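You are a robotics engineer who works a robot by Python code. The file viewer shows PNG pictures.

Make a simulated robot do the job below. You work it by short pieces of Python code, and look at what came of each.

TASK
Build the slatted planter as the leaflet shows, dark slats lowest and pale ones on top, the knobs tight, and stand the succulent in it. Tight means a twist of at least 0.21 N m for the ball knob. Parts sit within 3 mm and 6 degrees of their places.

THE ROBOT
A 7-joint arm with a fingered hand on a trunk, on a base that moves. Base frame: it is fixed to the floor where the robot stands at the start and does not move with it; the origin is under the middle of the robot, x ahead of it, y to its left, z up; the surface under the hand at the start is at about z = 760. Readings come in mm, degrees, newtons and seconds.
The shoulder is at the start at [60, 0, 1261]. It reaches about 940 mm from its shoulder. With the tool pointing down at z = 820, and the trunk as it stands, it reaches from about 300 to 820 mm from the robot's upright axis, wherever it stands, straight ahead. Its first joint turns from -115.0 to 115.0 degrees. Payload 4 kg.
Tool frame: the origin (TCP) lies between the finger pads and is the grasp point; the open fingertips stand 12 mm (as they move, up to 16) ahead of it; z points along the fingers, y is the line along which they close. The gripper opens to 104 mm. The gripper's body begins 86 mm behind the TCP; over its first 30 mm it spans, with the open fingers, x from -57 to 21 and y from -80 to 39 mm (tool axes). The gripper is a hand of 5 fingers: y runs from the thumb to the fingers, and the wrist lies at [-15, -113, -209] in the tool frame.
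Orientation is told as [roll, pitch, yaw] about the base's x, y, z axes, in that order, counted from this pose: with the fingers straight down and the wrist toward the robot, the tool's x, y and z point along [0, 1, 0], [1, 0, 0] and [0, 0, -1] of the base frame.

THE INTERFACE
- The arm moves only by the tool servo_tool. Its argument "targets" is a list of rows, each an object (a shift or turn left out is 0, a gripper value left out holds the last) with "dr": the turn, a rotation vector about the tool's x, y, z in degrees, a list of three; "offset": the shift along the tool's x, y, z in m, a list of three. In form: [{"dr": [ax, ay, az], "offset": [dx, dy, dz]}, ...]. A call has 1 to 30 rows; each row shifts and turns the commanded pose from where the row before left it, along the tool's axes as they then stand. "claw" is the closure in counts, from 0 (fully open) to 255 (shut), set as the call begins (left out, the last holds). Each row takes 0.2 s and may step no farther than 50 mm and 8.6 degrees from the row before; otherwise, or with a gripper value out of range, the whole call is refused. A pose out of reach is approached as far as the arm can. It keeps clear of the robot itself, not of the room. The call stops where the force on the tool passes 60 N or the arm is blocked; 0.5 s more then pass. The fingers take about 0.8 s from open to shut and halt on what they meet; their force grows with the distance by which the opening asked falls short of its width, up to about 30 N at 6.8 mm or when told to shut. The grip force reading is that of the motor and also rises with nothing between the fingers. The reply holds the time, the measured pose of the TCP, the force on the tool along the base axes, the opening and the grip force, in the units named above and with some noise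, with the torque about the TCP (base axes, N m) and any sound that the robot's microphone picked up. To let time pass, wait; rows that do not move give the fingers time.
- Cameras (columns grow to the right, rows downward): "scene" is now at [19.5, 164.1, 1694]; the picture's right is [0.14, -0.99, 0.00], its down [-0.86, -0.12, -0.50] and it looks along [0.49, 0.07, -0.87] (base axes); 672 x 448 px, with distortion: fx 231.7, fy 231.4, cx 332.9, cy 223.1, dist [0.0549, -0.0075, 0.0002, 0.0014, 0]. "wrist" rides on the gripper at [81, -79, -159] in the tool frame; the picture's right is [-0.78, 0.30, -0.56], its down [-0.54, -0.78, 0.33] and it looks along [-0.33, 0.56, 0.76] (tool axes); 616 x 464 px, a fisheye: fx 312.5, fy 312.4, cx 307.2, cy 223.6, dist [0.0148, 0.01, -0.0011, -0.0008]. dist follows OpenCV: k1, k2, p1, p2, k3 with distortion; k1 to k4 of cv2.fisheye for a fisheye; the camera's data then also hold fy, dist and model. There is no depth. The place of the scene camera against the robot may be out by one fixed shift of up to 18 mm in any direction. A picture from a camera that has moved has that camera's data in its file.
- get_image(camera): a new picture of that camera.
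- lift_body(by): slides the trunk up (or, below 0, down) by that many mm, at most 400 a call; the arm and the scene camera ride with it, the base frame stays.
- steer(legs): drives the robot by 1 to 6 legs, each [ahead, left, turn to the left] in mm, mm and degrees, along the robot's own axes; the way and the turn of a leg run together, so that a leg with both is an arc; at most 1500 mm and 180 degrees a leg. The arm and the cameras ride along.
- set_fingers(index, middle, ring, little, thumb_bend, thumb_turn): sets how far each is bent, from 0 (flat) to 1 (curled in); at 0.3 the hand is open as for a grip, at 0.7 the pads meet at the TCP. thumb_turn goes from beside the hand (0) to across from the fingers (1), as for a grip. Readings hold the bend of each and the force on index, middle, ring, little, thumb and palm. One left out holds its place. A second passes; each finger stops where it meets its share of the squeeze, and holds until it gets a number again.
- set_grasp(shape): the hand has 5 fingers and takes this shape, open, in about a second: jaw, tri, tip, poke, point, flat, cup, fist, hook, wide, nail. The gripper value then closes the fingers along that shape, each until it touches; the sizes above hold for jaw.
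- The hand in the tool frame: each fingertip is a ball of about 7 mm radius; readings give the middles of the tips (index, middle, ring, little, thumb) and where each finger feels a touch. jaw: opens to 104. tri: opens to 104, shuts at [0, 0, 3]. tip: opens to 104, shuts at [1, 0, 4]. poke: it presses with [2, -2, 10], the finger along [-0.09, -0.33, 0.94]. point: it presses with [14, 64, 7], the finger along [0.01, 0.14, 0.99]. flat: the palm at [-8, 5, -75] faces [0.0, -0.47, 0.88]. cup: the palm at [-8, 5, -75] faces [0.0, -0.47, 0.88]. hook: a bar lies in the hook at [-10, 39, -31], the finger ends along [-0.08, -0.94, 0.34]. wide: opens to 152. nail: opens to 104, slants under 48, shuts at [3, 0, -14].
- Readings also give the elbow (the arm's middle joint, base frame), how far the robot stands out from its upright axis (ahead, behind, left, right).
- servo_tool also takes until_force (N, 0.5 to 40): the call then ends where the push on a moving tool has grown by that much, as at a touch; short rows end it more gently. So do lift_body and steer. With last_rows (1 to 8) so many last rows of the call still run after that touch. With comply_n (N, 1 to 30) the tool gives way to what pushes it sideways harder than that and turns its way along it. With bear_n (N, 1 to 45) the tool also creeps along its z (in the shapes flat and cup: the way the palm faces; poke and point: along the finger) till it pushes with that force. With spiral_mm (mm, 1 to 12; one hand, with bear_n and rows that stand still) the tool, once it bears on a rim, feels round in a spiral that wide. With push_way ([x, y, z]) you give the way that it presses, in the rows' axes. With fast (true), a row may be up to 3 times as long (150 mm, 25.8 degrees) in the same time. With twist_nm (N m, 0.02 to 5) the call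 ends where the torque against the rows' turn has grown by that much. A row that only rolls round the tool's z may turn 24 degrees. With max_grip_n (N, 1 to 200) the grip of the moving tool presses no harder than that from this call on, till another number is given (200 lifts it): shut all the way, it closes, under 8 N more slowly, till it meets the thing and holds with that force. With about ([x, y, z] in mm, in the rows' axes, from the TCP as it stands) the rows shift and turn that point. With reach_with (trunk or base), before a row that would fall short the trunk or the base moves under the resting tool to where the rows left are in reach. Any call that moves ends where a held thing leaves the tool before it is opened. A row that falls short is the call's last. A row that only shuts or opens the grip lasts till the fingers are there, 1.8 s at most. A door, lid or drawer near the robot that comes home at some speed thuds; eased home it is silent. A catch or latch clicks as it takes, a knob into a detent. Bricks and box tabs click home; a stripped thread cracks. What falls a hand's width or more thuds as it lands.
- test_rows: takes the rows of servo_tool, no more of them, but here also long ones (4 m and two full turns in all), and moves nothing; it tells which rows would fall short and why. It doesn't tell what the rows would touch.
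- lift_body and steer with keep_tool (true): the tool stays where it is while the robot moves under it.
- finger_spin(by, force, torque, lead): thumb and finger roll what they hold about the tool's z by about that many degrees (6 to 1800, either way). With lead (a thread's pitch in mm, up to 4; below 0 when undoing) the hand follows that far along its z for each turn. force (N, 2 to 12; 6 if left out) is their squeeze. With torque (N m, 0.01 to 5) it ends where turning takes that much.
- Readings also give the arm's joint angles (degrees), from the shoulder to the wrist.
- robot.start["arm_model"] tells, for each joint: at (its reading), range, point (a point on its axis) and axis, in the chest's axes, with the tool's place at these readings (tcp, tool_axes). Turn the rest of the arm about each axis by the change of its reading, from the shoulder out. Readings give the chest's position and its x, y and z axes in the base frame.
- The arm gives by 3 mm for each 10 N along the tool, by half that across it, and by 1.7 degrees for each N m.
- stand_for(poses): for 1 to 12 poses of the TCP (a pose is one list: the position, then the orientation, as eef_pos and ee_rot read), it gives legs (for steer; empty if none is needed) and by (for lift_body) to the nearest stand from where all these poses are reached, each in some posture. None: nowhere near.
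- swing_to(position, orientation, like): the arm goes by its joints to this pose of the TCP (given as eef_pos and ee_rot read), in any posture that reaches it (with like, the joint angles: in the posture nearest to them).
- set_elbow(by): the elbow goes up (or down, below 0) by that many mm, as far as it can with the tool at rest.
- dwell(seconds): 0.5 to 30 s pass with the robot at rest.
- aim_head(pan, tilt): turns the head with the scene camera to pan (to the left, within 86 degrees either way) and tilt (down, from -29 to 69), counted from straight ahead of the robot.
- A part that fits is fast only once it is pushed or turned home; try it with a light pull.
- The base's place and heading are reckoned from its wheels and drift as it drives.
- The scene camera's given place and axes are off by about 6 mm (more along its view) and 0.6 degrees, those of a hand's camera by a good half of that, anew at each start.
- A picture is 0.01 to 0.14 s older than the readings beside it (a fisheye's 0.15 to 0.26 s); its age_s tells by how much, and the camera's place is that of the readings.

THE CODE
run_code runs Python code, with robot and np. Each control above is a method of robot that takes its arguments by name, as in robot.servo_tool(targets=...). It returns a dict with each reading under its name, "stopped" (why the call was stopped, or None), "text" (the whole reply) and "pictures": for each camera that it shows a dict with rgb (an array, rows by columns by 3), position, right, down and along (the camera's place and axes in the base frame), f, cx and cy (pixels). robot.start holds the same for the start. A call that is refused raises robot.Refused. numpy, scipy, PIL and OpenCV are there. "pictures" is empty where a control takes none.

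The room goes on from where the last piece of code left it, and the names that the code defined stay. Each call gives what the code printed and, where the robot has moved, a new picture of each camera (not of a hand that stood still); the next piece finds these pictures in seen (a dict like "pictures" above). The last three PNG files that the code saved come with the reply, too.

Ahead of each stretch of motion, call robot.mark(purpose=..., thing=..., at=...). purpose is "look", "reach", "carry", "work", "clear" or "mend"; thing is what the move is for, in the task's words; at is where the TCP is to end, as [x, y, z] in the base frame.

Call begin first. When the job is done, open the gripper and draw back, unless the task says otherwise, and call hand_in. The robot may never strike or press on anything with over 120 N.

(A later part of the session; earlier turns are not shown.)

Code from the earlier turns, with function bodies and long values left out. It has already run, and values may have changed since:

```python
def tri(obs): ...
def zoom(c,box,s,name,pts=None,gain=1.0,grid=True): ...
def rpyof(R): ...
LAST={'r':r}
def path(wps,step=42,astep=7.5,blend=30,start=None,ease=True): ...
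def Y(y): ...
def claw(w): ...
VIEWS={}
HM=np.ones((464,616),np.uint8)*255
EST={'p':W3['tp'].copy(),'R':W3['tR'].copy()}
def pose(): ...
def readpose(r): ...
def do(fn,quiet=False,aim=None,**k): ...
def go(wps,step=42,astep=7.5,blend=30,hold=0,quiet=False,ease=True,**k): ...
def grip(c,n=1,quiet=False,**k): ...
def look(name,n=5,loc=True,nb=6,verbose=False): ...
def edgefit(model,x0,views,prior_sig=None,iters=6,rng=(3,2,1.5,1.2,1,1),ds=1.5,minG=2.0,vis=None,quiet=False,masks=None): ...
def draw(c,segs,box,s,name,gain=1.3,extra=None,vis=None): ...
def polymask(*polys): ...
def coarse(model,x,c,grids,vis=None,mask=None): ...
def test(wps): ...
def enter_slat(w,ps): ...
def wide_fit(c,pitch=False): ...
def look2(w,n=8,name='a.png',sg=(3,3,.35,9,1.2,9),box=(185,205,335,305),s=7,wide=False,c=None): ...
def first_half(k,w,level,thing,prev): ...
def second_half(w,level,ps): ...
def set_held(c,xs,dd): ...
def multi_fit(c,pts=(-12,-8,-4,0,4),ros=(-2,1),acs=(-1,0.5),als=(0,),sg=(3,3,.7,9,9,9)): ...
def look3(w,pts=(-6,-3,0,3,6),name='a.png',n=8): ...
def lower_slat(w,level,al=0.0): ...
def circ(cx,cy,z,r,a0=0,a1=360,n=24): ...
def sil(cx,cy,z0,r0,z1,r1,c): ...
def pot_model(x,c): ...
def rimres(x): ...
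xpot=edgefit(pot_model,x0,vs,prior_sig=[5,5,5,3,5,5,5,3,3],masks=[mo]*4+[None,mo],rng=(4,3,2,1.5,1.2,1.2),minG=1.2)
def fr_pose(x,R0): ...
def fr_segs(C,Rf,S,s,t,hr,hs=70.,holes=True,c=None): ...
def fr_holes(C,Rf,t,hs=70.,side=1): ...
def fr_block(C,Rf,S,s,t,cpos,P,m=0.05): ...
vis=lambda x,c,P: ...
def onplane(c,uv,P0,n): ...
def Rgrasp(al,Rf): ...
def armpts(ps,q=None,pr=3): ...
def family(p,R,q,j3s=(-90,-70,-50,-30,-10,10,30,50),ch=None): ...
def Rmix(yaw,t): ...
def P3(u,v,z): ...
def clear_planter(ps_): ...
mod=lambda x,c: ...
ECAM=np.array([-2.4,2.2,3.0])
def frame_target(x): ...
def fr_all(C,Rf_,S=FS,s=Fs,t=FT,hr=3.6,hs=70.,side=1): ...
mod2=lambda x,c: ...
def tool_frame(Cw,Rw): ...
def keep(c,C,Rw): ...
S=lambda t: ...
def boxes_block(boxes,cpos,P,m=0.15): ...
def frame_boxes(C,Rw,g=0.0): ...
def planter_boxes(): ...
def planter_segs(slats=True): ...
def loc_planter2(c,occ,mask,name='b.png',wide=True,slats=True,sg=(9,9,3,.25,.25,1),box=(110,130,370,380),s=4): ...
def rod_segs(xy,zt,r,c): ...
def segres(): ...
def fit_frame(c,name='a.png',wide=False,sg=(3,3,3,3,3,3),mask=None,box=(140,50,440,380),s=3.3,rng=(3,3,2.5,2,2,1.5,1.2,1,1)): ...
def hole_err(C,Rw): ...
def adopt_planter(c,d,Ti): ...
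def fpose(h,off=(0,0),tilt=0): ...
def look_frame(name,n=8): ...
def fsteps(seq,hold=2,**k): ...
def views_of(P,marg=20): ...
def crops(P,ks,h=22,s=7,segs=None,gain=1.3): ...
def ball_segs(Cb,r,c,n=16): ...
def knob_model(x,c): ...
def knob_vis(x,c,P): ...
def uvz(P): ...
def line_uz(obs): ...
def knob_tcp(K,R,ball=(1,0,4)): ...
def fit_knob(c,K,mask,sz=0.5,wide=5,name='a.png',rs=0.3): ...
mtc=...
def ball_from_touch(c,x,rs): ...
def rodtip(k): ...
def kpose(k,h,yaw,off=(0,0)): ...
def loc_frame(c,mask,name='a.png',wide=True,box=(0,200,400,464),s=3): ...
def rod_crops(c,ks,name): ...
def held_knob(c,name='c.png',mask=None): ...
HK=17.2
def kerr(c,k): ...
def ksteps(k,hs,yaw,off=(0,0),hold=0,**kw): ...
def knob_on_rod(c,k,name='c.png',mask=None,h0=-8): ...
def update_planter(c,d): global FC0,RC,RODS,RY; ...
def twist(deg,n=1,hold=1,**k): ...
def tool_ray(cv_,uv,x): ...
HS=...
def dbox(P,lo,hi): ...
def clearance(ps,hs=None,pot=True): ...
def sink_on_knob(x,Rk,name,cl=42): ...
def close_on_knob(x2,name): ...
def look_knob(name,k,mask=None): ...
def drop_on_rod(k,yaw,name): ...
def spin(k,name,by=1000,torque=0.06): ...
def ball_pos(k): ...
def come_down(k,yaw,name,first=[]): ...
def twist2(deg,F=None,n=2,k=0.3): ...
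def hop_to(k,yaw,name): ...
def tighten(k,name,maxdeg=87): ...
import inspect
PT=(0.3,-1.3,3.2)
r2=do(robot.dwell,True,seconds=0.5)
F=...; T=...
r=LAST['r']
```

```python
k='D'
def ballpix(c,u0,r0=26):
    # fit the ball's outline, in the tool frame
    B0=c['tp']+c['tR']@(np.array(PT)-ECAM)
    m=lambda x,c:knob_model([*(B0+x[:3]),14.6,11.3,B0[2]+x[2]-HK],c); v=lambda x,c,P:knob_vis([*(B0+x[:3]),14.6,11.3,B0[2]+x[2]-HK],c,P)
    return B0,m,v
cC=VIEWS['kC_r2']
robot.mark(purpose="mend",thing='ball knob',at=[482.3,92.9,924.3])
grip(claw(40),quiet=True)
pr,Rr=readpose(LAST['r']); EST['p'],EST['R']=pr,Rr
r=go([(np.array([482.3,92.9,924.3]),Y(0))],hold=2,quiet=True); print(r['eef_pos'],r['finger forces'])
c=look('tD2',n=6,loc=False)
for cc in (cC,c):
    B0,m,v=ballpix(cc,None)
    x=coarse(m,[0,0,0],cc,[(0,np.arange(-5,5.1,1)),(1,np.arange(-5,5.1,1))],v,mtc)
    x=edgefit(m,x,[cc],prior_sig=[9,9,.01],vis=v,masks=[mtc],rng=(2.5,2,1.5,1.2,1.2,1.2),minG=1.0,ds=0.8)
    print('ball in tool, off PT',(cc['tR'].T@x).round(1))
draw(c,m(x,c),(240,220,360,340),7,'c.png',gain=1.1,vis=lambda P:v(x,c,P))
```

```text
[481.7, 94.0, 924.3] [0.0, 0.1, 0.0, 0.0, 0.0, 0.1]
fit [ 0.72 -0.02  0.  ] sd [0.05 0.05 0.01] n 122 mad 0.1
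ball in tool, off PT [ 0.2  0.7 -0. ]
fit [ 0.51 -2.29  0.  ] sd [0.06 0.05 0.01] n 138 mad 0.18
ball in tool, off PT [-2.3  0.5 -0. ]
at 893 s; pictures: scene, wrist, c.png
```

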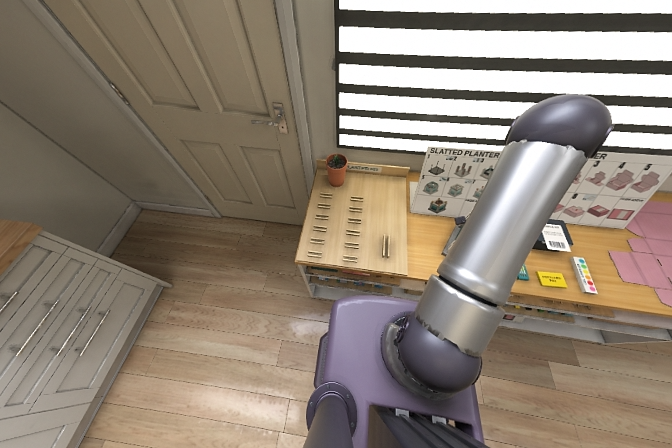

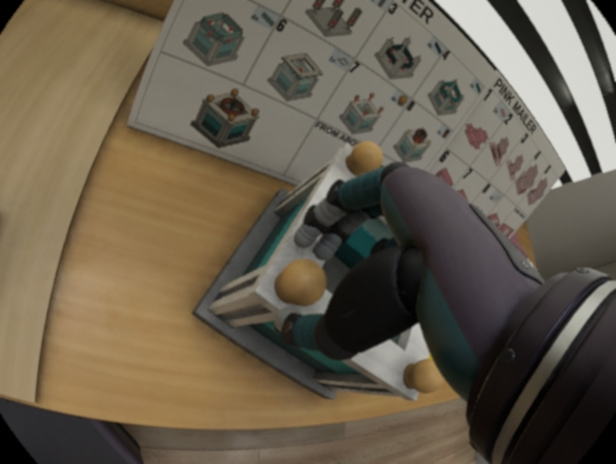

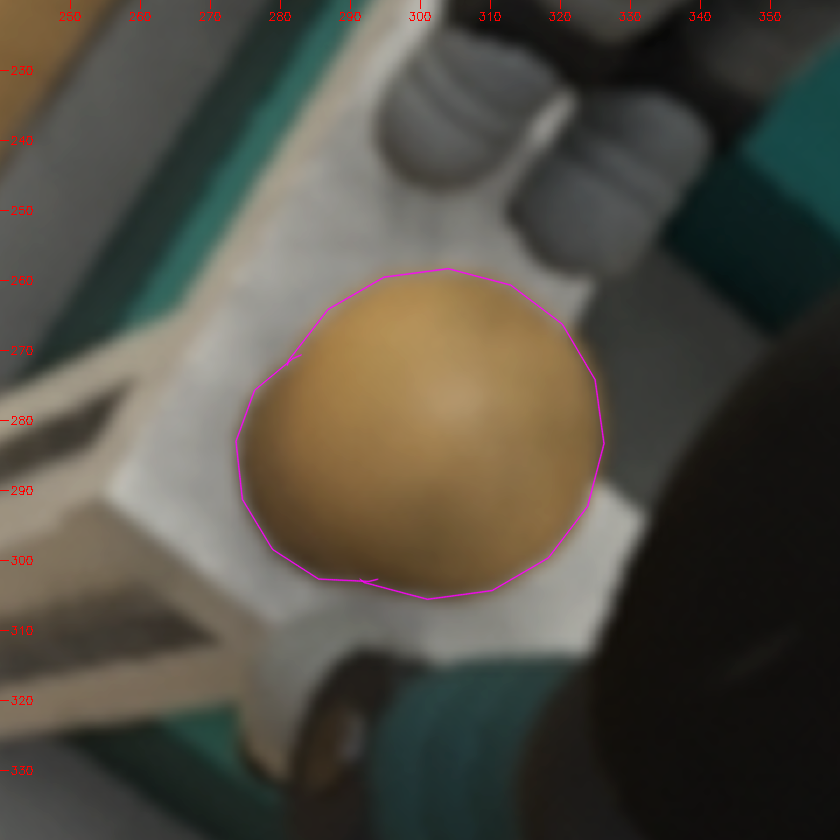

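```python
p,R=pose()
go([(p+R@np.array([-2.6,0,0]),R)],quiet=True,claw=claw(34),hold=1)
r=grip(255,n=3,max_grip_n=18); print(r['fingertips'])
robot.mark(purpose="work",thing='ball knob',at=pose()[0].round(1).tolist())
r=twist(75,25,hold=0,twist_nm=0.2)
r2=do(robot.dwell,True,seconds=0.5); print(r2['ft_torque'],r2['mean force'],r2['fingertips'],r2['finger forces'])
```

```text
stopped: None | time_s 895.9 | eef_pos [482.4, 91.5, 923.6] | ee_rot [0.1, 0.1, 0.4] | wrist_force [-2.0, 0.3, 0.7] | ft_torque [0.01, 0.06, -0.01] | width 20.8 | grasp_force 17.9 | finger forces [8.1, 8.1, 0.0, 0.0, 16.9, 0.1] | joint angles [21.8, 56.3, -21.1, 109.5, -47.4, -32.1, 41.5] | chest position [-47.1, 192.1, 1259.9]
   + ['mean force: [-0.86, 0.28, 0.42]', 'touch: [[5.9, 12.7, 3.4], [-7.3, 12.2, 3.0], -, -, [-0.6, -14.5, 2.9]]', "joints allow a turn about the tool's z of: [220.0, -320.0]"]
[[8.5, 16.8, 4.2], [-8.6, 16.5, 3.4], [-25.5, -7.4, -62.0], [-36.2, -8.0, -68.6], [0.1, -19.7, 3.3]]
yaw -38.2 T [0.02, 0.08, 0.18] F [-2.2, -0.4, 0.5] ff [13.6, 9.1] 16.8 tips [[8.5, 16.8, 4.2], [-9.5, 14.8, 3.0], [-1.1, -18.9, 2.9]] stopped in row 14: the torque grew by the amount asked; the  []
[0.04, 0.06, 0.2] [-1.55, -0.59, -0.07] [[8.5, 16.8, 4.2], [-9.5, 14.8, 3.0], [-24.7, -3.9, -65.7], [-37.9, -4.8, -69.8], [-1.1, -18.9, 2.9]] [13.5, 8.8, 0.1, 0.0, 16.4, 0.0]
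at 902 s; pictures: scene, wrist
```

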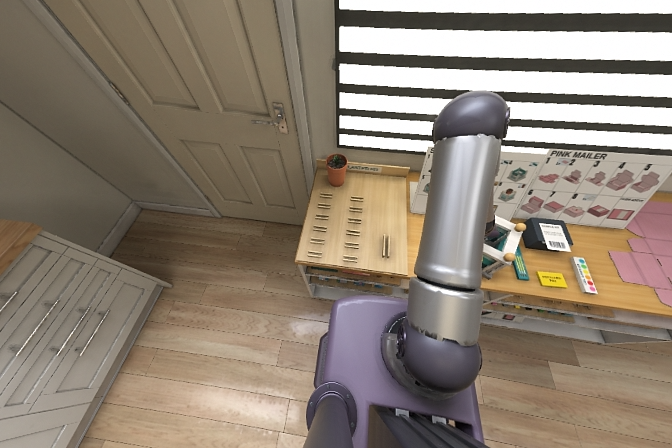

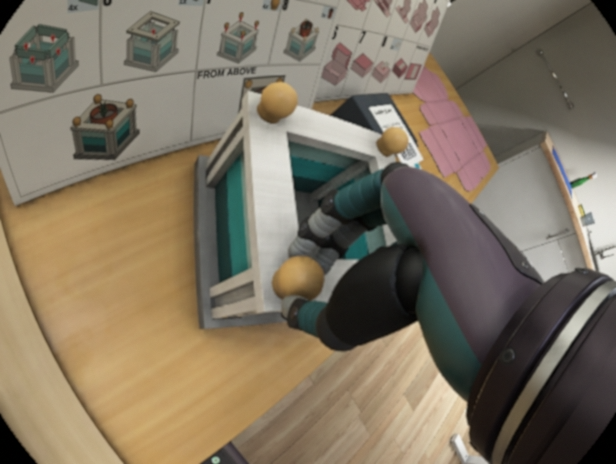

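```python
T=0.19; F=np.array(r2['mean force'])
for i in range(4):
    T,F=twist2(float(np.clip((0.31-T)/0.0095,3,7)),F,n=2,k=0.35)
    rr=LAST['r']; print('   tips',[rr['fingertips'][j] for j in (0,1,4)])
    if T>=0.28 or T<0.1: break
```

```text
yaw -45.4 T 0.1 0.13 F [-2.05, -2.14, 1.02] ff [10.6, 5.8, 0.0, 0.0, 16.8, 0.0] None []
   tips [[7.8, 17.8, 3.7], [-8.7, 13.8, 2.6], [-0.4, -18.9, 3.1]]
yaw -52.3 T 0.17 0.2 F [-2.1, -1.55, -0.12] ff [11.1, 5.5, 0.1, 0.0, 17.2, 0.0] None []
   tips [[7.8, 17.8, 3.7], [-8.7, 13.8, 2.6], [-0.7, -19.8, 2.8]]
yaw -59.2 T 0.22 0.25 F [-2.09, -0.81, -0.37] ff [12.2, 5.8, 0.0, 0.0, 18.9, 0.0] None []
   tips [[7.8, 17.8, 3.7], [-8.7, 13.8, 2.6], [-1.8, -18.2, 3.5]]
yaw -66.1 T 0.21 0.28 F [-3.24, 0.07, 0.01] ff [11.6, 4.9, 0.1, 0.1, 19.0, 0.0] None []
   tips [[9.4, 15.9, 4.0], [-8.7, 13.8, 2.6], [-1.8, -18.2, 3.5]]
at 908 s; pictures: scene, wrist
```

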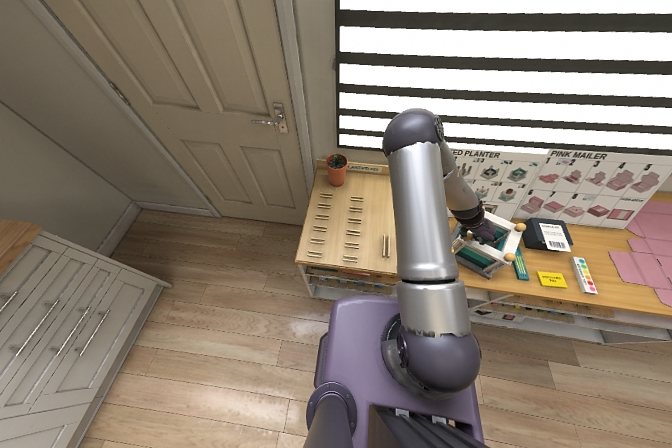

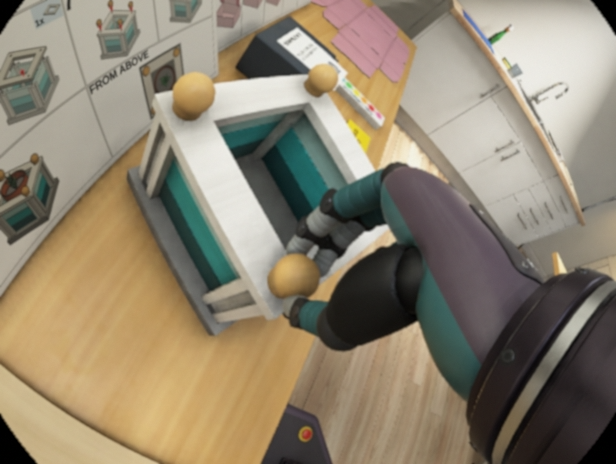

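```python
for i in range(2):
    T,F=twist2(6.0,F,n=2,k=0.3)
    rr=LAST['r']; print('   tips',[rr['fingertips'][j] for j in (0,1,4)], rr['joint angles'])
    if T>=0.28 or T<0.1: break
```

```text
yaw -71.9 T 0.27 0.28 F [-3.98, -0.24, 0.17] ff [15.8, 6.6, 0.0, 0.0, 19.3, 0.1] None []
   tips [[7.8, 18.5, 4.0], [-9.0, 12.1, 2.8], [-1.1, -17.3, 2.3]] [-13.4, 68.5, -44.5, 102.5, 16.3, 14.1, 69.6]
yaw -77.9 T 0.3 0.3 F [-2.46, 0.14, 0.2] ff [16.5, 4.5, 0.0, 0.0, 19.7, 0.0] None []
   tips [[9.4, 18.1, 3.9], [-9.0, 12.1, 2.8], [-1.1, -17.3, 2.3]] [-14.7, 70.2, -46.5, 100.4, 18.4, 19.9, 73.8]
at 911 s; pictures: scene, wrist
```

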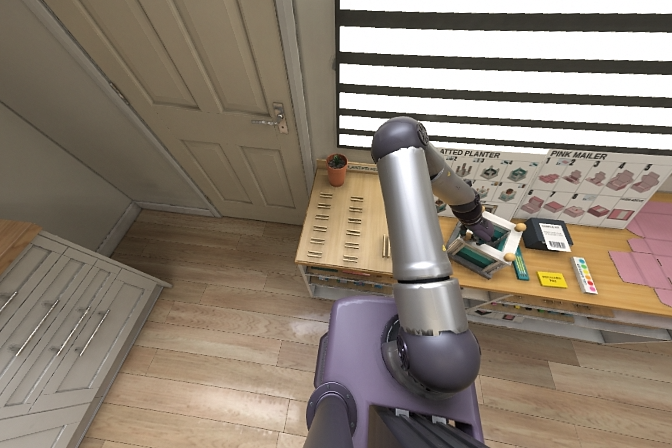

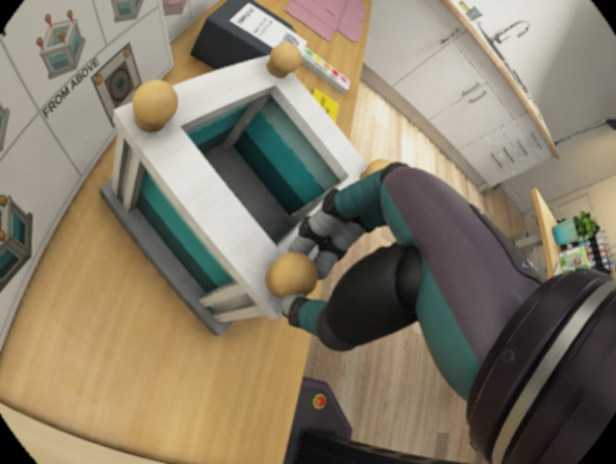

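```python
c=look('tD_end',n=5,loc=False); d=loc_frame(c,HM,box=(0,0,616,464),s=2,wide='yaw')
print(HS.round(0)); print(xpot)
```

```text
fit [ 4.84 -0.   -1.18 -0.04 -0.14  0.08  0.31] sd [0.07 0.12 0.14 0.05 0.07 0.04 0.04] n 771 mad 0.12
[[   0.   28.    4.    7.]
 [   2.   33.  -12.    9.]
 [   5.   38.  -35.   10.]
 [   7.   32.  -56.   10.]
 [  10.   26.  -78.   13.]
 [  -9.   30.  -42.   10.]
 [  -9.    8.  -36.    9.]
 [ -28.   28.  -48.   10.]
 [ -26.    6.  -44.    9.]
 [ -47.   24.  -58.   10.]
 [ -42.    5.  -54.    9.]
 [ -10.   26.  -80.   13.]
 [ -29.   24.  -84.   13.]
 [ -45.   20.  -90.   13.]
 [   0.  -29.    3.    7.]
 [   0.  -36.  -12.    9.]
 [   0.  -48.  -45.   16.]
 [   0.  -45.  -95.   24.]
 [ -35.   -5. -115.   22.]
 [   0.   -5. -115.   22.]
 [ -32.  -40. -145.   25.]
 [   0.  -40. -145.   25.]
 [ -15.  -75. -172.   40.]
 [ -15. -113. -209.   45.]
 [  81.  -79. -159.   30.]]
[616.26 688.37 911.31  47.34  26.78  46.58  38.27  47.22  50.04]
at 911 s; pictures: a.png
```

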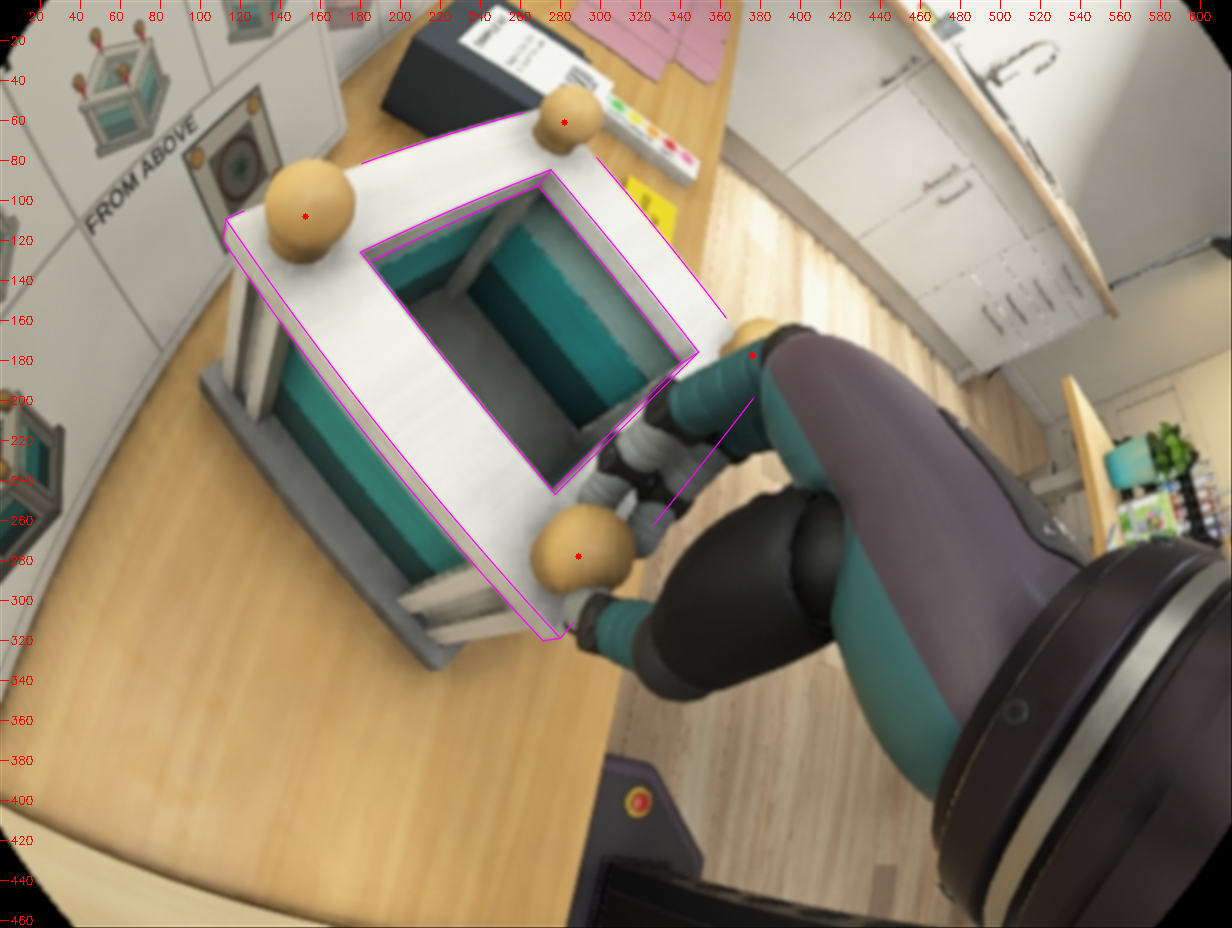

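```python
p,R=pose(); print(p,rpyof(R))
YP=27
POTC=np.r_[xpot[:2],xpot[2]]
def pot_tcp(C,R,loc=(-2.5,0,-6.0)):  # rim centre at loc in the true tool frame
    return np.array(C,float)-R@(np.array(loc)-ECAM)
TG=pot_tcp(POTC,Y(YP)); print(TG)
HOV=TG+[0,0,88]
w1=[(np.r_[p[:2],962],R)]
w2=[(np.array([495,150,1012.]),Y(-62)),(HOV+[-45,-75,16],Y(YP-8)),(HOV,Y(YP))]
ps=path(w1+w2,42,7.5,40); print(len(ps)); clearance(ps); q=armpts(ps)
test(w1+w2+[(TG,Y(YP))])
```

```text
[470.62  91.17 924.96] [ -0.82   0.13 -78.18]
[618.17 689.46 902.31]
18
{'leaflet': (154, 8, 0), 'traywall': (151, 17, 0), 'wall': (73, 17, 2), 'tray': (166, 0, 0), 'planter': (30, 0, 0), 'knobs': (13, 0, 0), 'pot': (32, 17, 0)}
0 tcp uvz [475. -65. 946.] q [-16.  67. -48. 102.  18.  21.  72.] err 0.0 0.0 elbow [ 387.  288. 1395.] j6 [ 477.   48. 1156.]
3 tcp uvz [ 523.   -5. 1009.] q [-24.  57. -50. 106.  13.  18.  62.] err 0.0 0.0 elbow [ 342.  320. 1453.] j6 [ 486.  104. 1218.]
6 tcp uvz [ 583.  104. 1010.] q [-33.  55. -45. 104.   9.  14.  57.] err 0.0 0.0 elbow [ 316.  355. 1462.] j6 [ 508.  191. 1220.]
9 tcp uvz [ 642.  215. 1009.] q [-35.  55. -38.  95.   5.  12.  49.] err 0.0 0.0 elbow [ 309.  365. 1462.] j6 [ 541.  268. 1218.]
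12 tcp uvz [ 702.  326. 1007.] q [-31.  57. -25.  81.  -1.  13.  37.] err 0.0 0.0 elbow [ 328.  351. 1450.] j6 [ 588.  338. 1217.]
15 tcp uvz [774. 425. 998.] q [-23.  68. -10.  55.  -5.  22.  23.] err 0.0 0.0 elbow [ 374.  329. 1392.] j6 [ 662.  402. 1207.]
17 tcp uvz [807. 453. 990.] q [-22.  76.  -6.  38.  -5.  30.  18.] err 0.0 0.0 elbow [ 393.  325. 1342.] j6 [ 697.  422. 1200.]
every row is in reach
fingertips at the last pose, as now bent (base frame): [[640.0, 703.0, 898.0], [643.0, 684.0, 899.0], [635.0, 663.0, 968.0], [640.0, 652.0, 972.0], [612.0, 678.0, 900.0]]
at 911 s; pictures: scene, wrist
```

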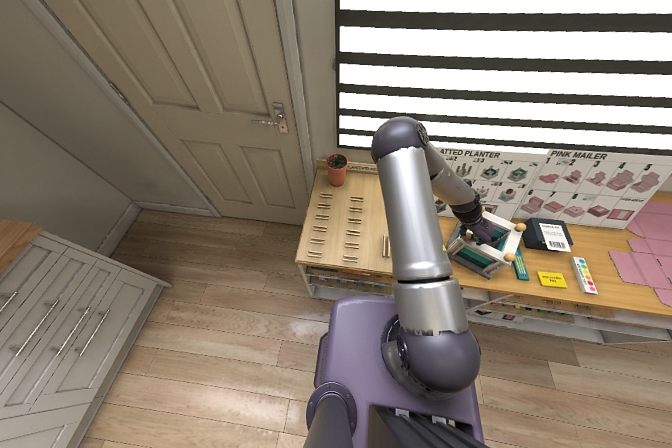

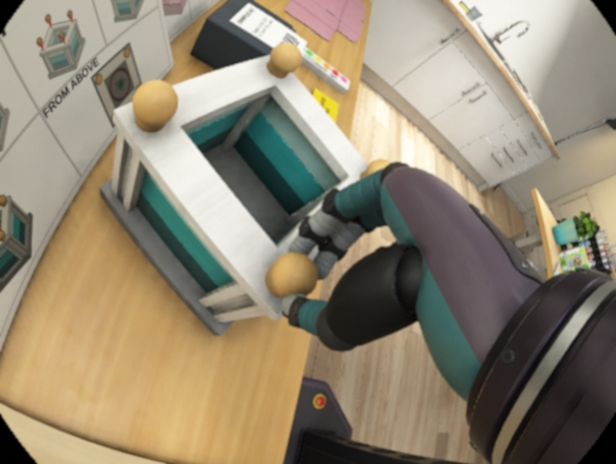

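```python
robot.mark(purpose="clear",thing='ball knob',at=[round(p[0],1),round(p[1],1),962])
grip(claw(50),quiet=True)
p,R=pose()
r=go([(np.r_[p[:2],960],R)],quiet=True,step=30); assert r['stopped'] is None
robot.mark(purpose="reach",thing='succulent',at=TG.round(1).tolist())
r=go(w2,step=42,blend=45,claw=0,quiet=True); assert r['stopped'] is None, r['text']
r=do(robot.set_grasp,True,shape='wide'); print(r['text'])
c=look('pot0',n=6,loc=False)
draw(c,pot_model(xpot,c),(100,100,500,464),3,'a.png',gain=1.2)
```

```text
time_s: 919.4
eef_pos: [615.9, 690.4, 984.5]
ee_rot: [-0.3, 0.6, 27.2]
wrist_force: [-4.9, -2.9, -3.1]
ft_torque: [-0.06, 0.11, -0.07]
width: 149.4
grasp_force: 0.1
shape: wide
bend: [0.14, 0.2, 0.2, 0.1, 0.0, 1.0]
finger forces: [0.1, 5.5, 0.0, 0.1, 0.1, 0.1]
fingertips: [[6.4, 81.3, -13.4], [-10.9, 75.7, -9.0], [-27.7, 74.8, -11.9], [-45.7, 70.8, -28.9], [1.3, -84.0, -15.7]]
touch: [-, [-12.0, 88.4, -27.5], -, -, -]
joint angles: [-21.8, 76.3, -5.8, 38.5, -6.1, 29.8, 18.4]
elbow: [268.5, 434.2, 1343.6]
trunk travel left (down, up): [-840.0, 150.0]
robot x, y, heading: [-50.9, 190.5, 19.0]
stands out: [882.0, 276.0, 286.0, 276.0]
chest position: [-47.2, 194.4, 1260.3]
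chest axes: [[0.9458, 0.3248, -0.002], [-0.3248, 0.9458, -0.0016], [0.0014, 0.0022, 1.0]]
head pan, tilt: [7.8, 60.1]
at 919 s; pictures: scene, wrist, a.png
```

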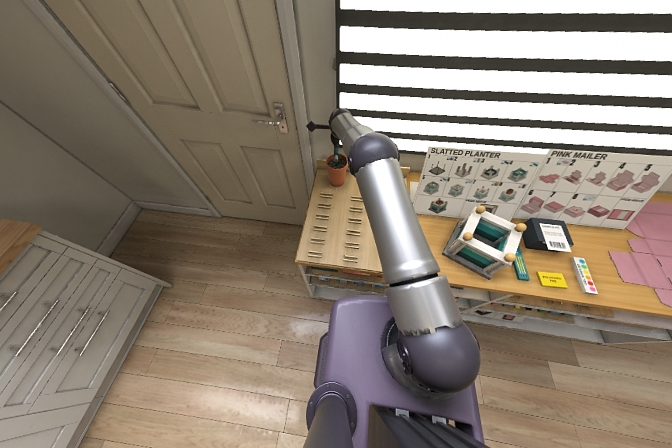

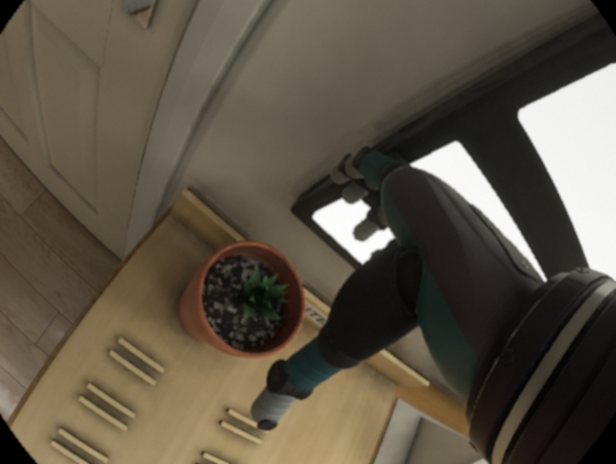

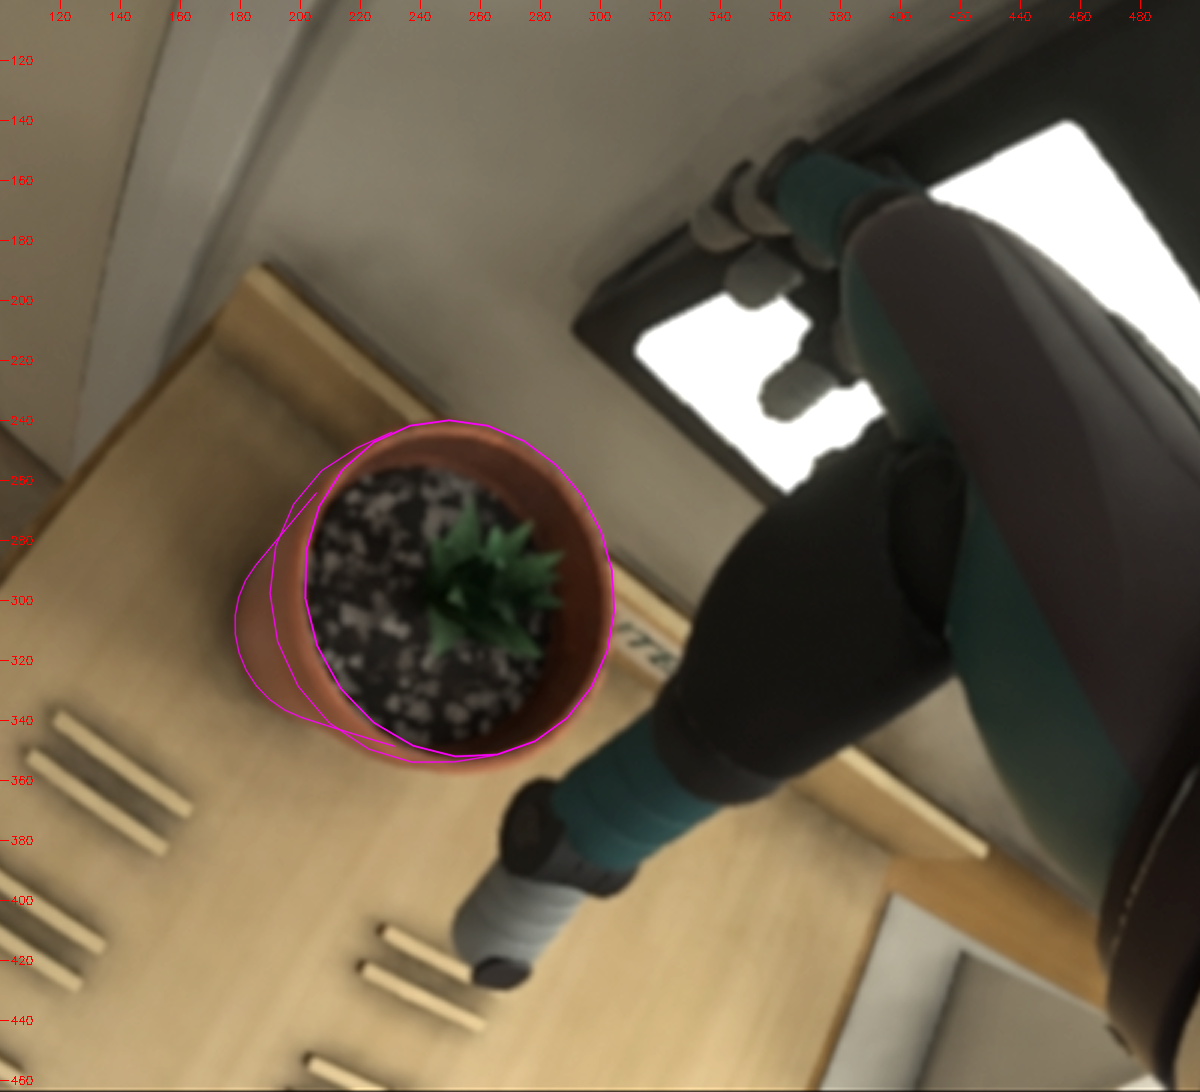

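```python
def claww(w): return int(round(255*(1-w/152)))
robot.mark(purpose="reach",thing='succulent',at=TG.round(1).tolist())
p,R=pose()
r=go([(p+[-2,-1,0],Y(21))],claw=claww(116),hold=2,quiet=True); print(r['text'])
c=look('pot1',n=8,loc=False)
zoom(c,(160,210,350,390),6,'a.png',gain=1.5)
```

```text
time_s: 921.4
eef_pos: [615.2, 689.2, 989.8]
ee_rot: [0.1, -0.5, 21.0]
wrist_force: [-0.2, 0.2, -0.7]
mean force: [-0.22, -0.19, 0.16]
ft_torque: [0.0, 0.03, 0.0]
width: 116.4
grasp_force: 0.1
shape: wide
bend: [0.28, 0.27, 0.26, 0.23, 0.13, 0.97]
finger forces: [0.0, 0.0, 0.0, 0.1, 0.0, 0.0]
fingertips: [[5.8, 63.9, -0.6], [-11.4, 65.5, 0.3], [-26.3, 66.6, -3.6], [-42.6, 63.1, -22.8], [0.1, -64.8, -1.5]]
joint angles: [-24.8, 75.6, -11.2, 40.2, -6.3, 29.6, 28.0]
elbow: [249.6, 445.4, 1350.0]
joints allow a turn about the tool's z of: [30.0, -50.0]
trunk travel left (down, up): [-840.0, 150.0]
robot x, y, heading: [-50.8, 190.5, 18.9]
stands out: [869.0, 276.0, 292.0, 276.0]
chest position: [-46.8, 194.5, 1260.4]
chest axes: [[0.9458, 0.3247, -0.0023], [-0.3247, 0.9458, -0.0016], [0.0017, 0.0023, 1.0]]
head pan, tilt: [7.8, 60.1]
at 921 s; pictures: scene, wrist, a.png
```

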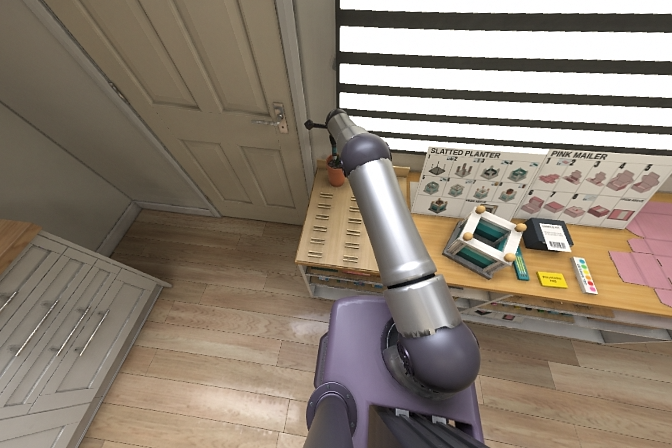

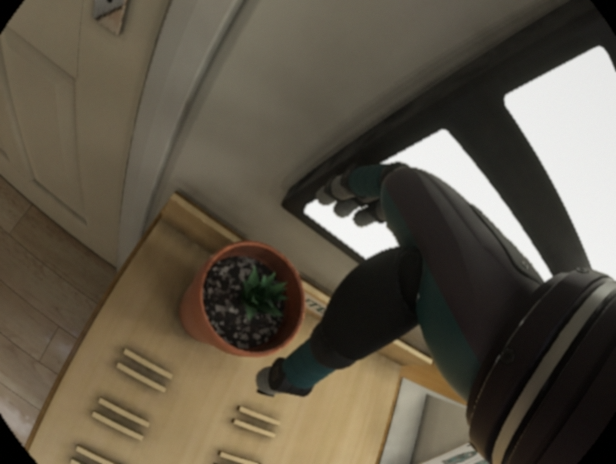

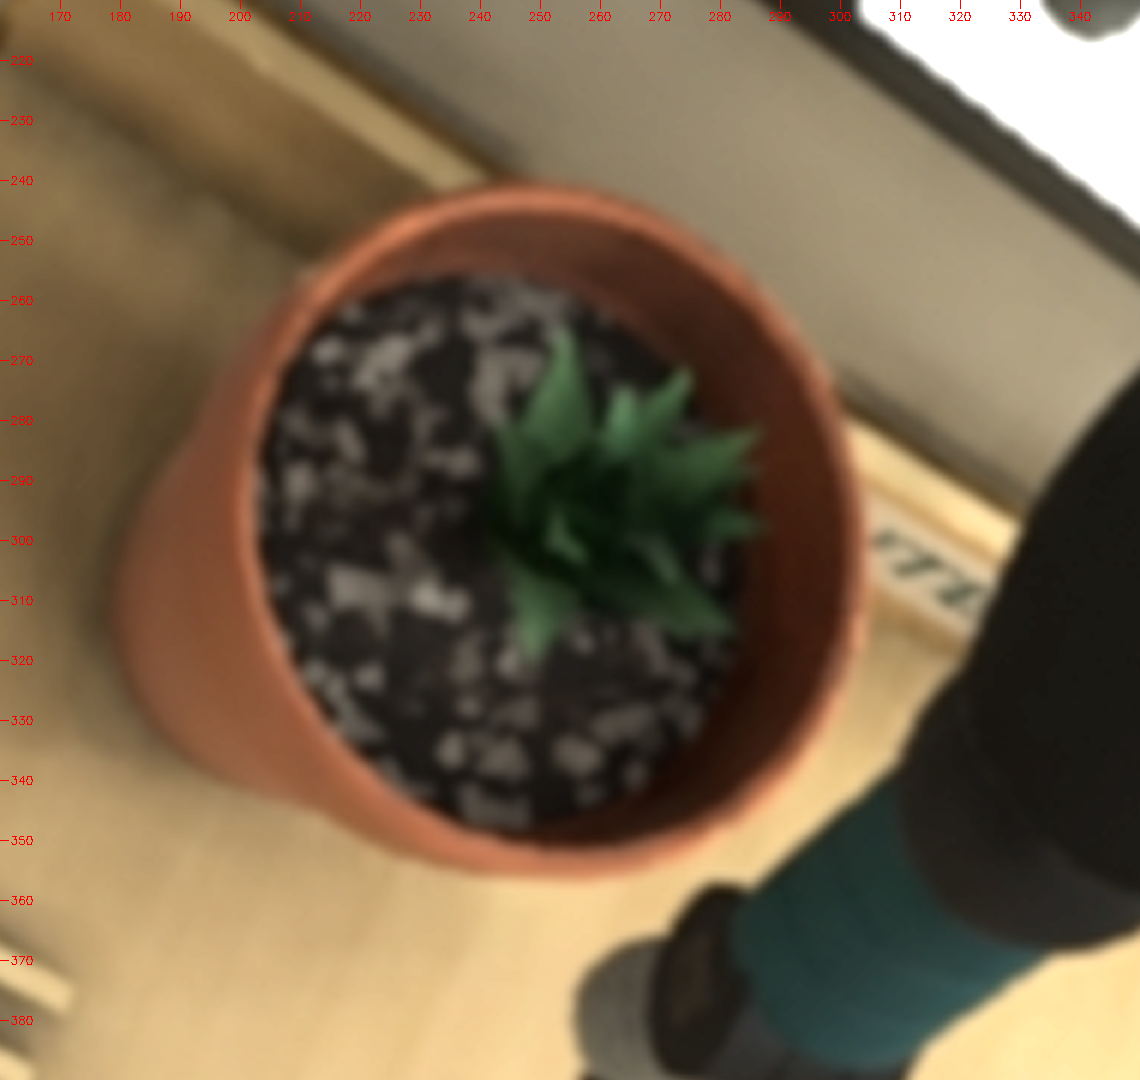

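```python
def pot2(x,c):
    cx,cy,zt,rt,ri,rb,hc,rcl,rc=x
    s1,az,h=sil(cx,cy,zt-139.9,rb,zt-hc,rc,c); s2,az,h2=sil(cx,cy,zt-hc,rcl,zt,rt,c)
    return circ(cx,cy,zt,ri,n=36)+circ(cx,cy,zt,rt,az+h2,az+360-h2,24)+circ(cx,cy,zt-139.9,rb,az-h,az+h,12)+s2+[(a,a+(b-a)*0.55) for a,b in s1]+circ(cx,cy,zt-hc,rcl,az-h2,az-h2*0.6,3)+circ(cx,cy,zt-hc,rcl,az+h2*.6,az+h2,3)
x0=np.array([*xpot[:2],911.3,49.7,46.4,38.2,27,49.7,46.6])
x=coarse(pot2,x0,c,[(0,np.arange(-5,5.1,1)),(1,np.arange(-5,5.1,1))])
print(x)
x=edgefit(pot2,x,[c],prior_sig=[9,9,.01,2,2,2,2,1,1],rng=(1.5,1.2,1,1,1,1),ds=1.0,minG=1.2)
draw(c,pot2(x,c),(160,210,350,390),6,'a.png',gain=1.5)
x2=edgefit(pot2,x,[c],prior_sig=[9,9,6,2,2,2,2,1,1],rng=(1.2,1.2,1,1,1,1),ds=1.0,minG=1.2)
print(c['tp'],rpyof(c['tR']))
# window frame corner and the plant's tips from the two views
for px in ([282,204],):
    d_=None
```

```text
[615.26 686.37 911.3   49.7   46.4   38.2   27.    49.7   46.6 ]
fit [615.32 686.91 911.3   49.    45.86  38.03  24.77  49.95  46.08] sd [0.04 0.05 0.01 0.07 0.04 0.2  1.22 0.13 0.55] n 419 mad 0.18
fit [614.72 687.45 912.66  48.03  45.51  38.03  23.27  49.96  46.  ] sd [1.2  0.54 2.67 0.55 0.52 0.65 1.17 0.57 0.61] n 466 mad 0.18
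[614.08 688.87 989.43] [ 0.07 -0.46 20.92]
at 921 s; pictures: a.png
```

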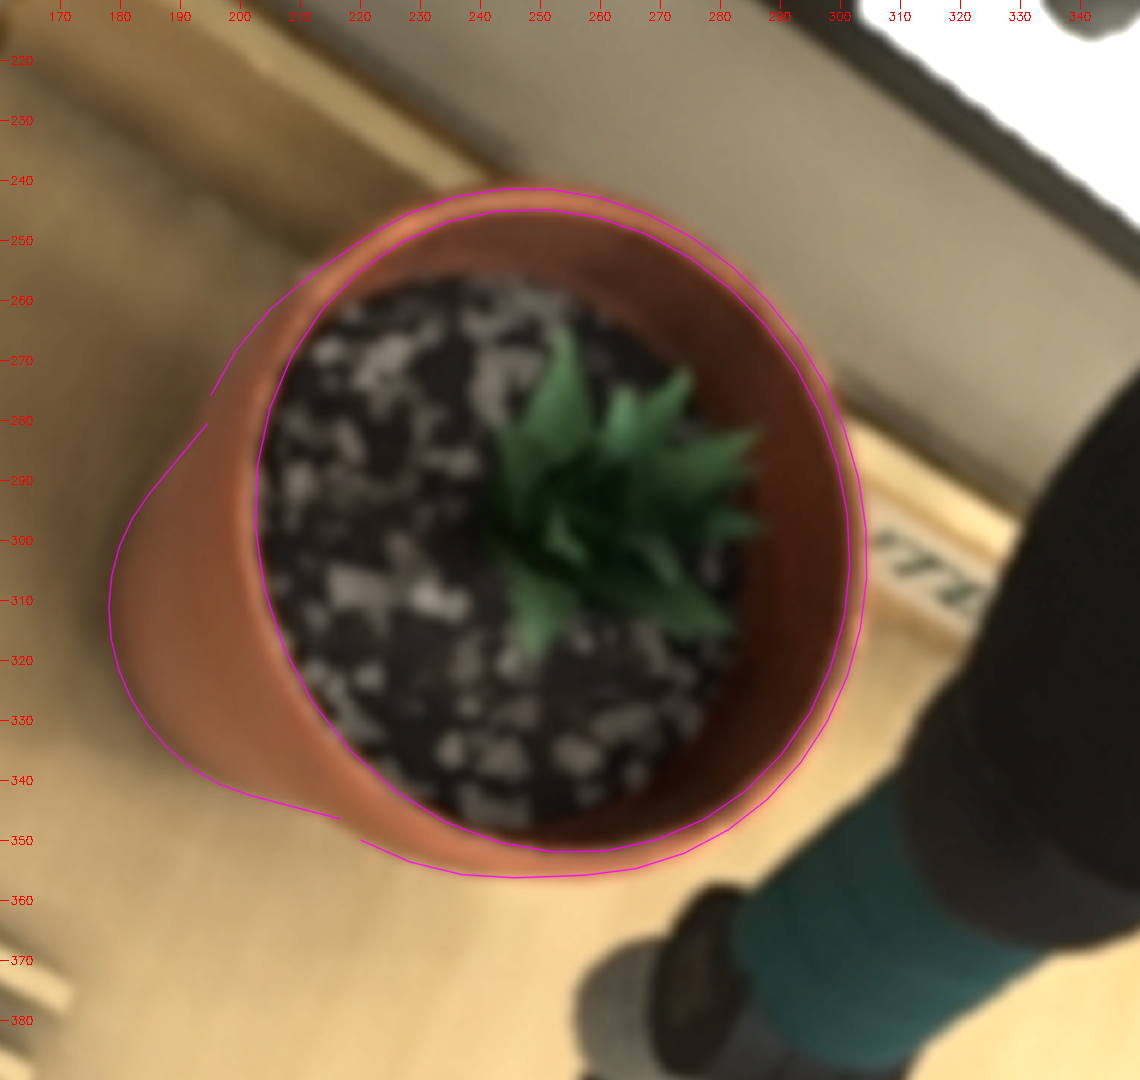

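```python
XP=x.copy(); POTC=XP[:3].copy(); YP=21; LOC=np.array([-2.8,0,-6.0])
TG=pot_tcp(POTC,Y(YP),LOC); print(TG,uvz(TG))
robot.mark(purpose="reach",thing='succulent',at=TG.round(1).tolist())
r=go([(TG+[0,0,45],Y(YP)),(TG,Y(YP))],step=22,blend=20,hold=2,quiet=True); print(r['stopped'],r['eef_pos'],r['ee_rot'],r['mean force'],r['finger forces'])
c=look('pot2',n=8,loc=False)
draw(c,pot2(XP,c),(150,150,450,420),4,'a.png',gain=1.5)
```

```text
[617.23 688.07 902.3 ] [806.  452.5 902.3]
None [617.4, 688.6, 904.7] [0.0, 0.0, 21.0] [-0.13, 0.06, -0.79] [0.1, 0.0, 0.0, 0.1, 0.1, 0.0]
at 923 s; pictures: scene, wrist, a.png
```

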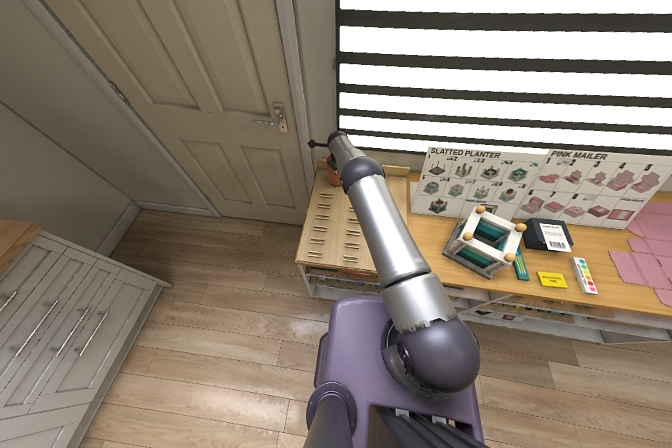

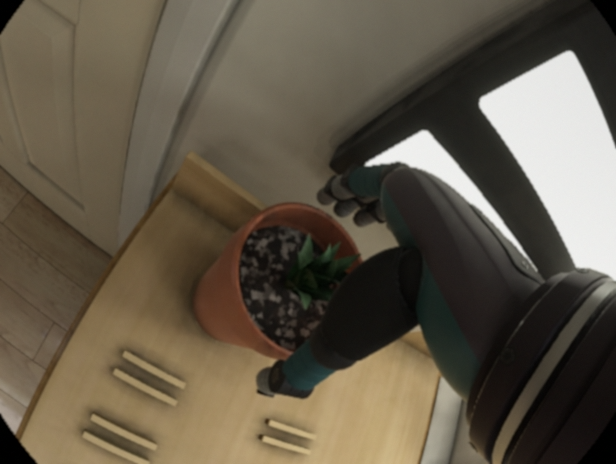

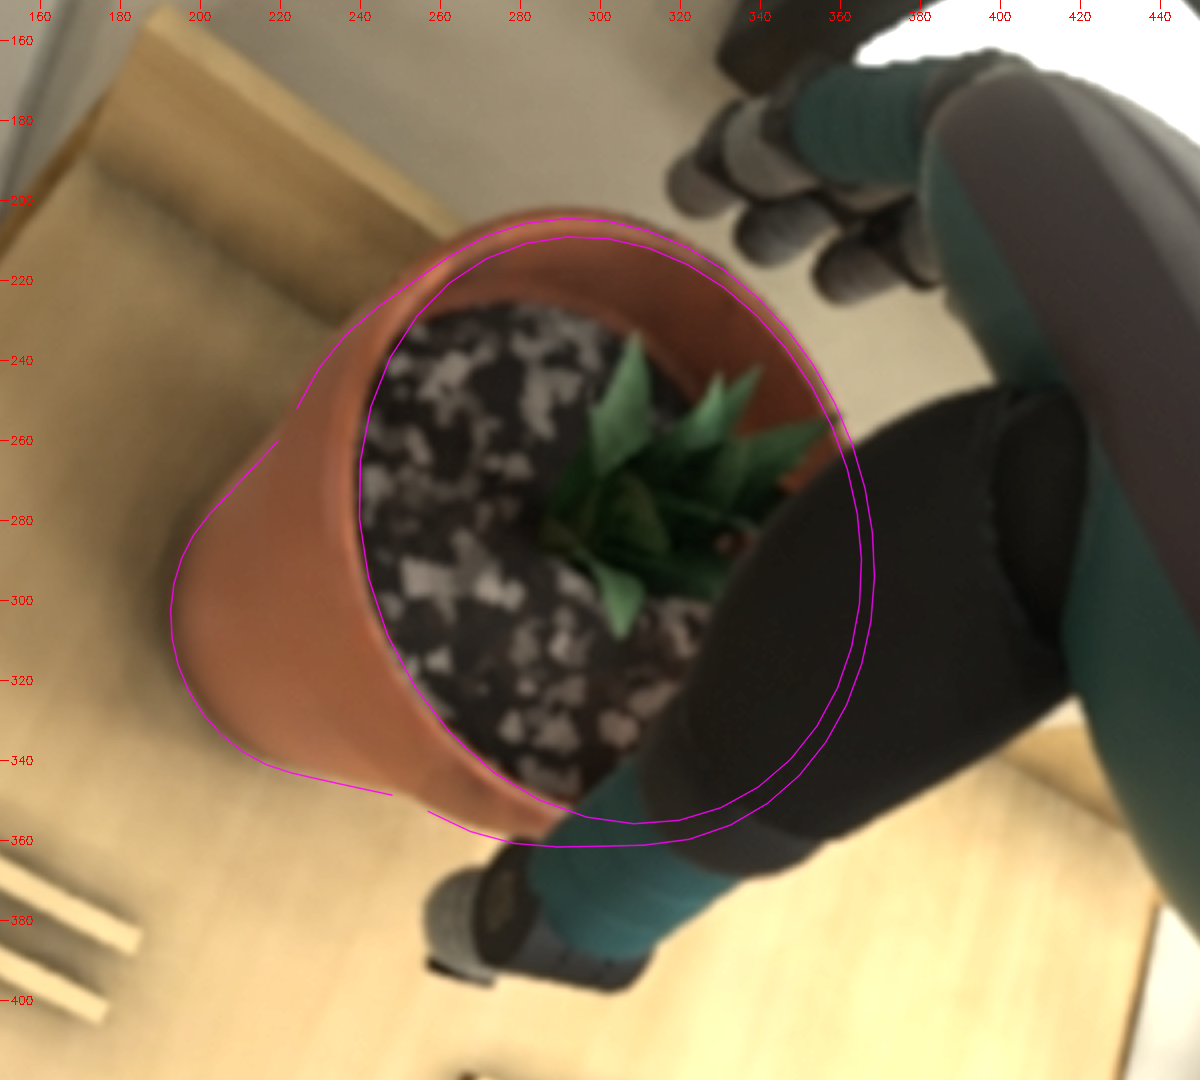

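```python
MW=polymask([(366,256),(345,278),(328,305),(318,335),(290,350),(250,362),(250,405),(616,464),(616,150),(310,150),(310,203),(345,222),(385,232)])
c1=VIEWS['pot1']; c2=VIEWS['pot2']
def m2(x,c):
    y=x[:9].copy()
    if c is c2: y[:3]+=x[9:12]
    return pot2(y,c)
x0=np.r_[XP,0,0,0]
x0=np.r_[XP[:3],49.7,46.2,38,26,49.8,46.3,0,0.8,0]
x=edgefit(m2,x0,[c1,c2],prior_sig=[9,9,5,1,1,2,2,1,1,2,2,.7],rng=(1.8,1.5,1.2,1,1,1),ds=1.0,minG=1.2,masks=[None,MW])
draw(c2,m2(x,c2),(150,150,450,420),4,'a.png',gain=1.5)
C2=x[:3]+x[9:12]; print('rim in tool',(c2['tR'].T@(C2-c2['tp'])+ECAM).round(1))
for px1,px2 in (((254,264),(309,233.5)),((275,271),(340,241.5)),((287,281.5),(360,253.5)),((248.5,321),(305,310)),((264.5,274),(330,243))):
    X,e=tri([(c1,px1),(c2,px2)]); print((X-C2).round(0),e)
```

```text
fit [615.77 686.92 910.37  50.12  45.97  38.22  24.54  50.25  46.72   0.24   1.23  -0.26] sd [0.58 0.27 1.29 0.28 0.25 0.33 0.76 0.29 0.32 0.09 0.05 0.47] n 920 mad 0.14
rim in tool [-2.   0.9 -2.8]
[15. 21.  9.] [[-0.0, -0.0], [0.0, 0.0]]
[18.  7. 23.] [[-0.1, -0.2], [0.1, 0.2]]
[13. -3. 34.] [[-0.2, -0.5], [0.2, 0.7]]
[-22.  -8.   9.] [[-0.1, -0.8], [0.2, 1.1]]
[ 5. 12. 29.] [[-0.2, -0.4], [0.3, 0.6]]
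at 923 s; pictures: a.png
```

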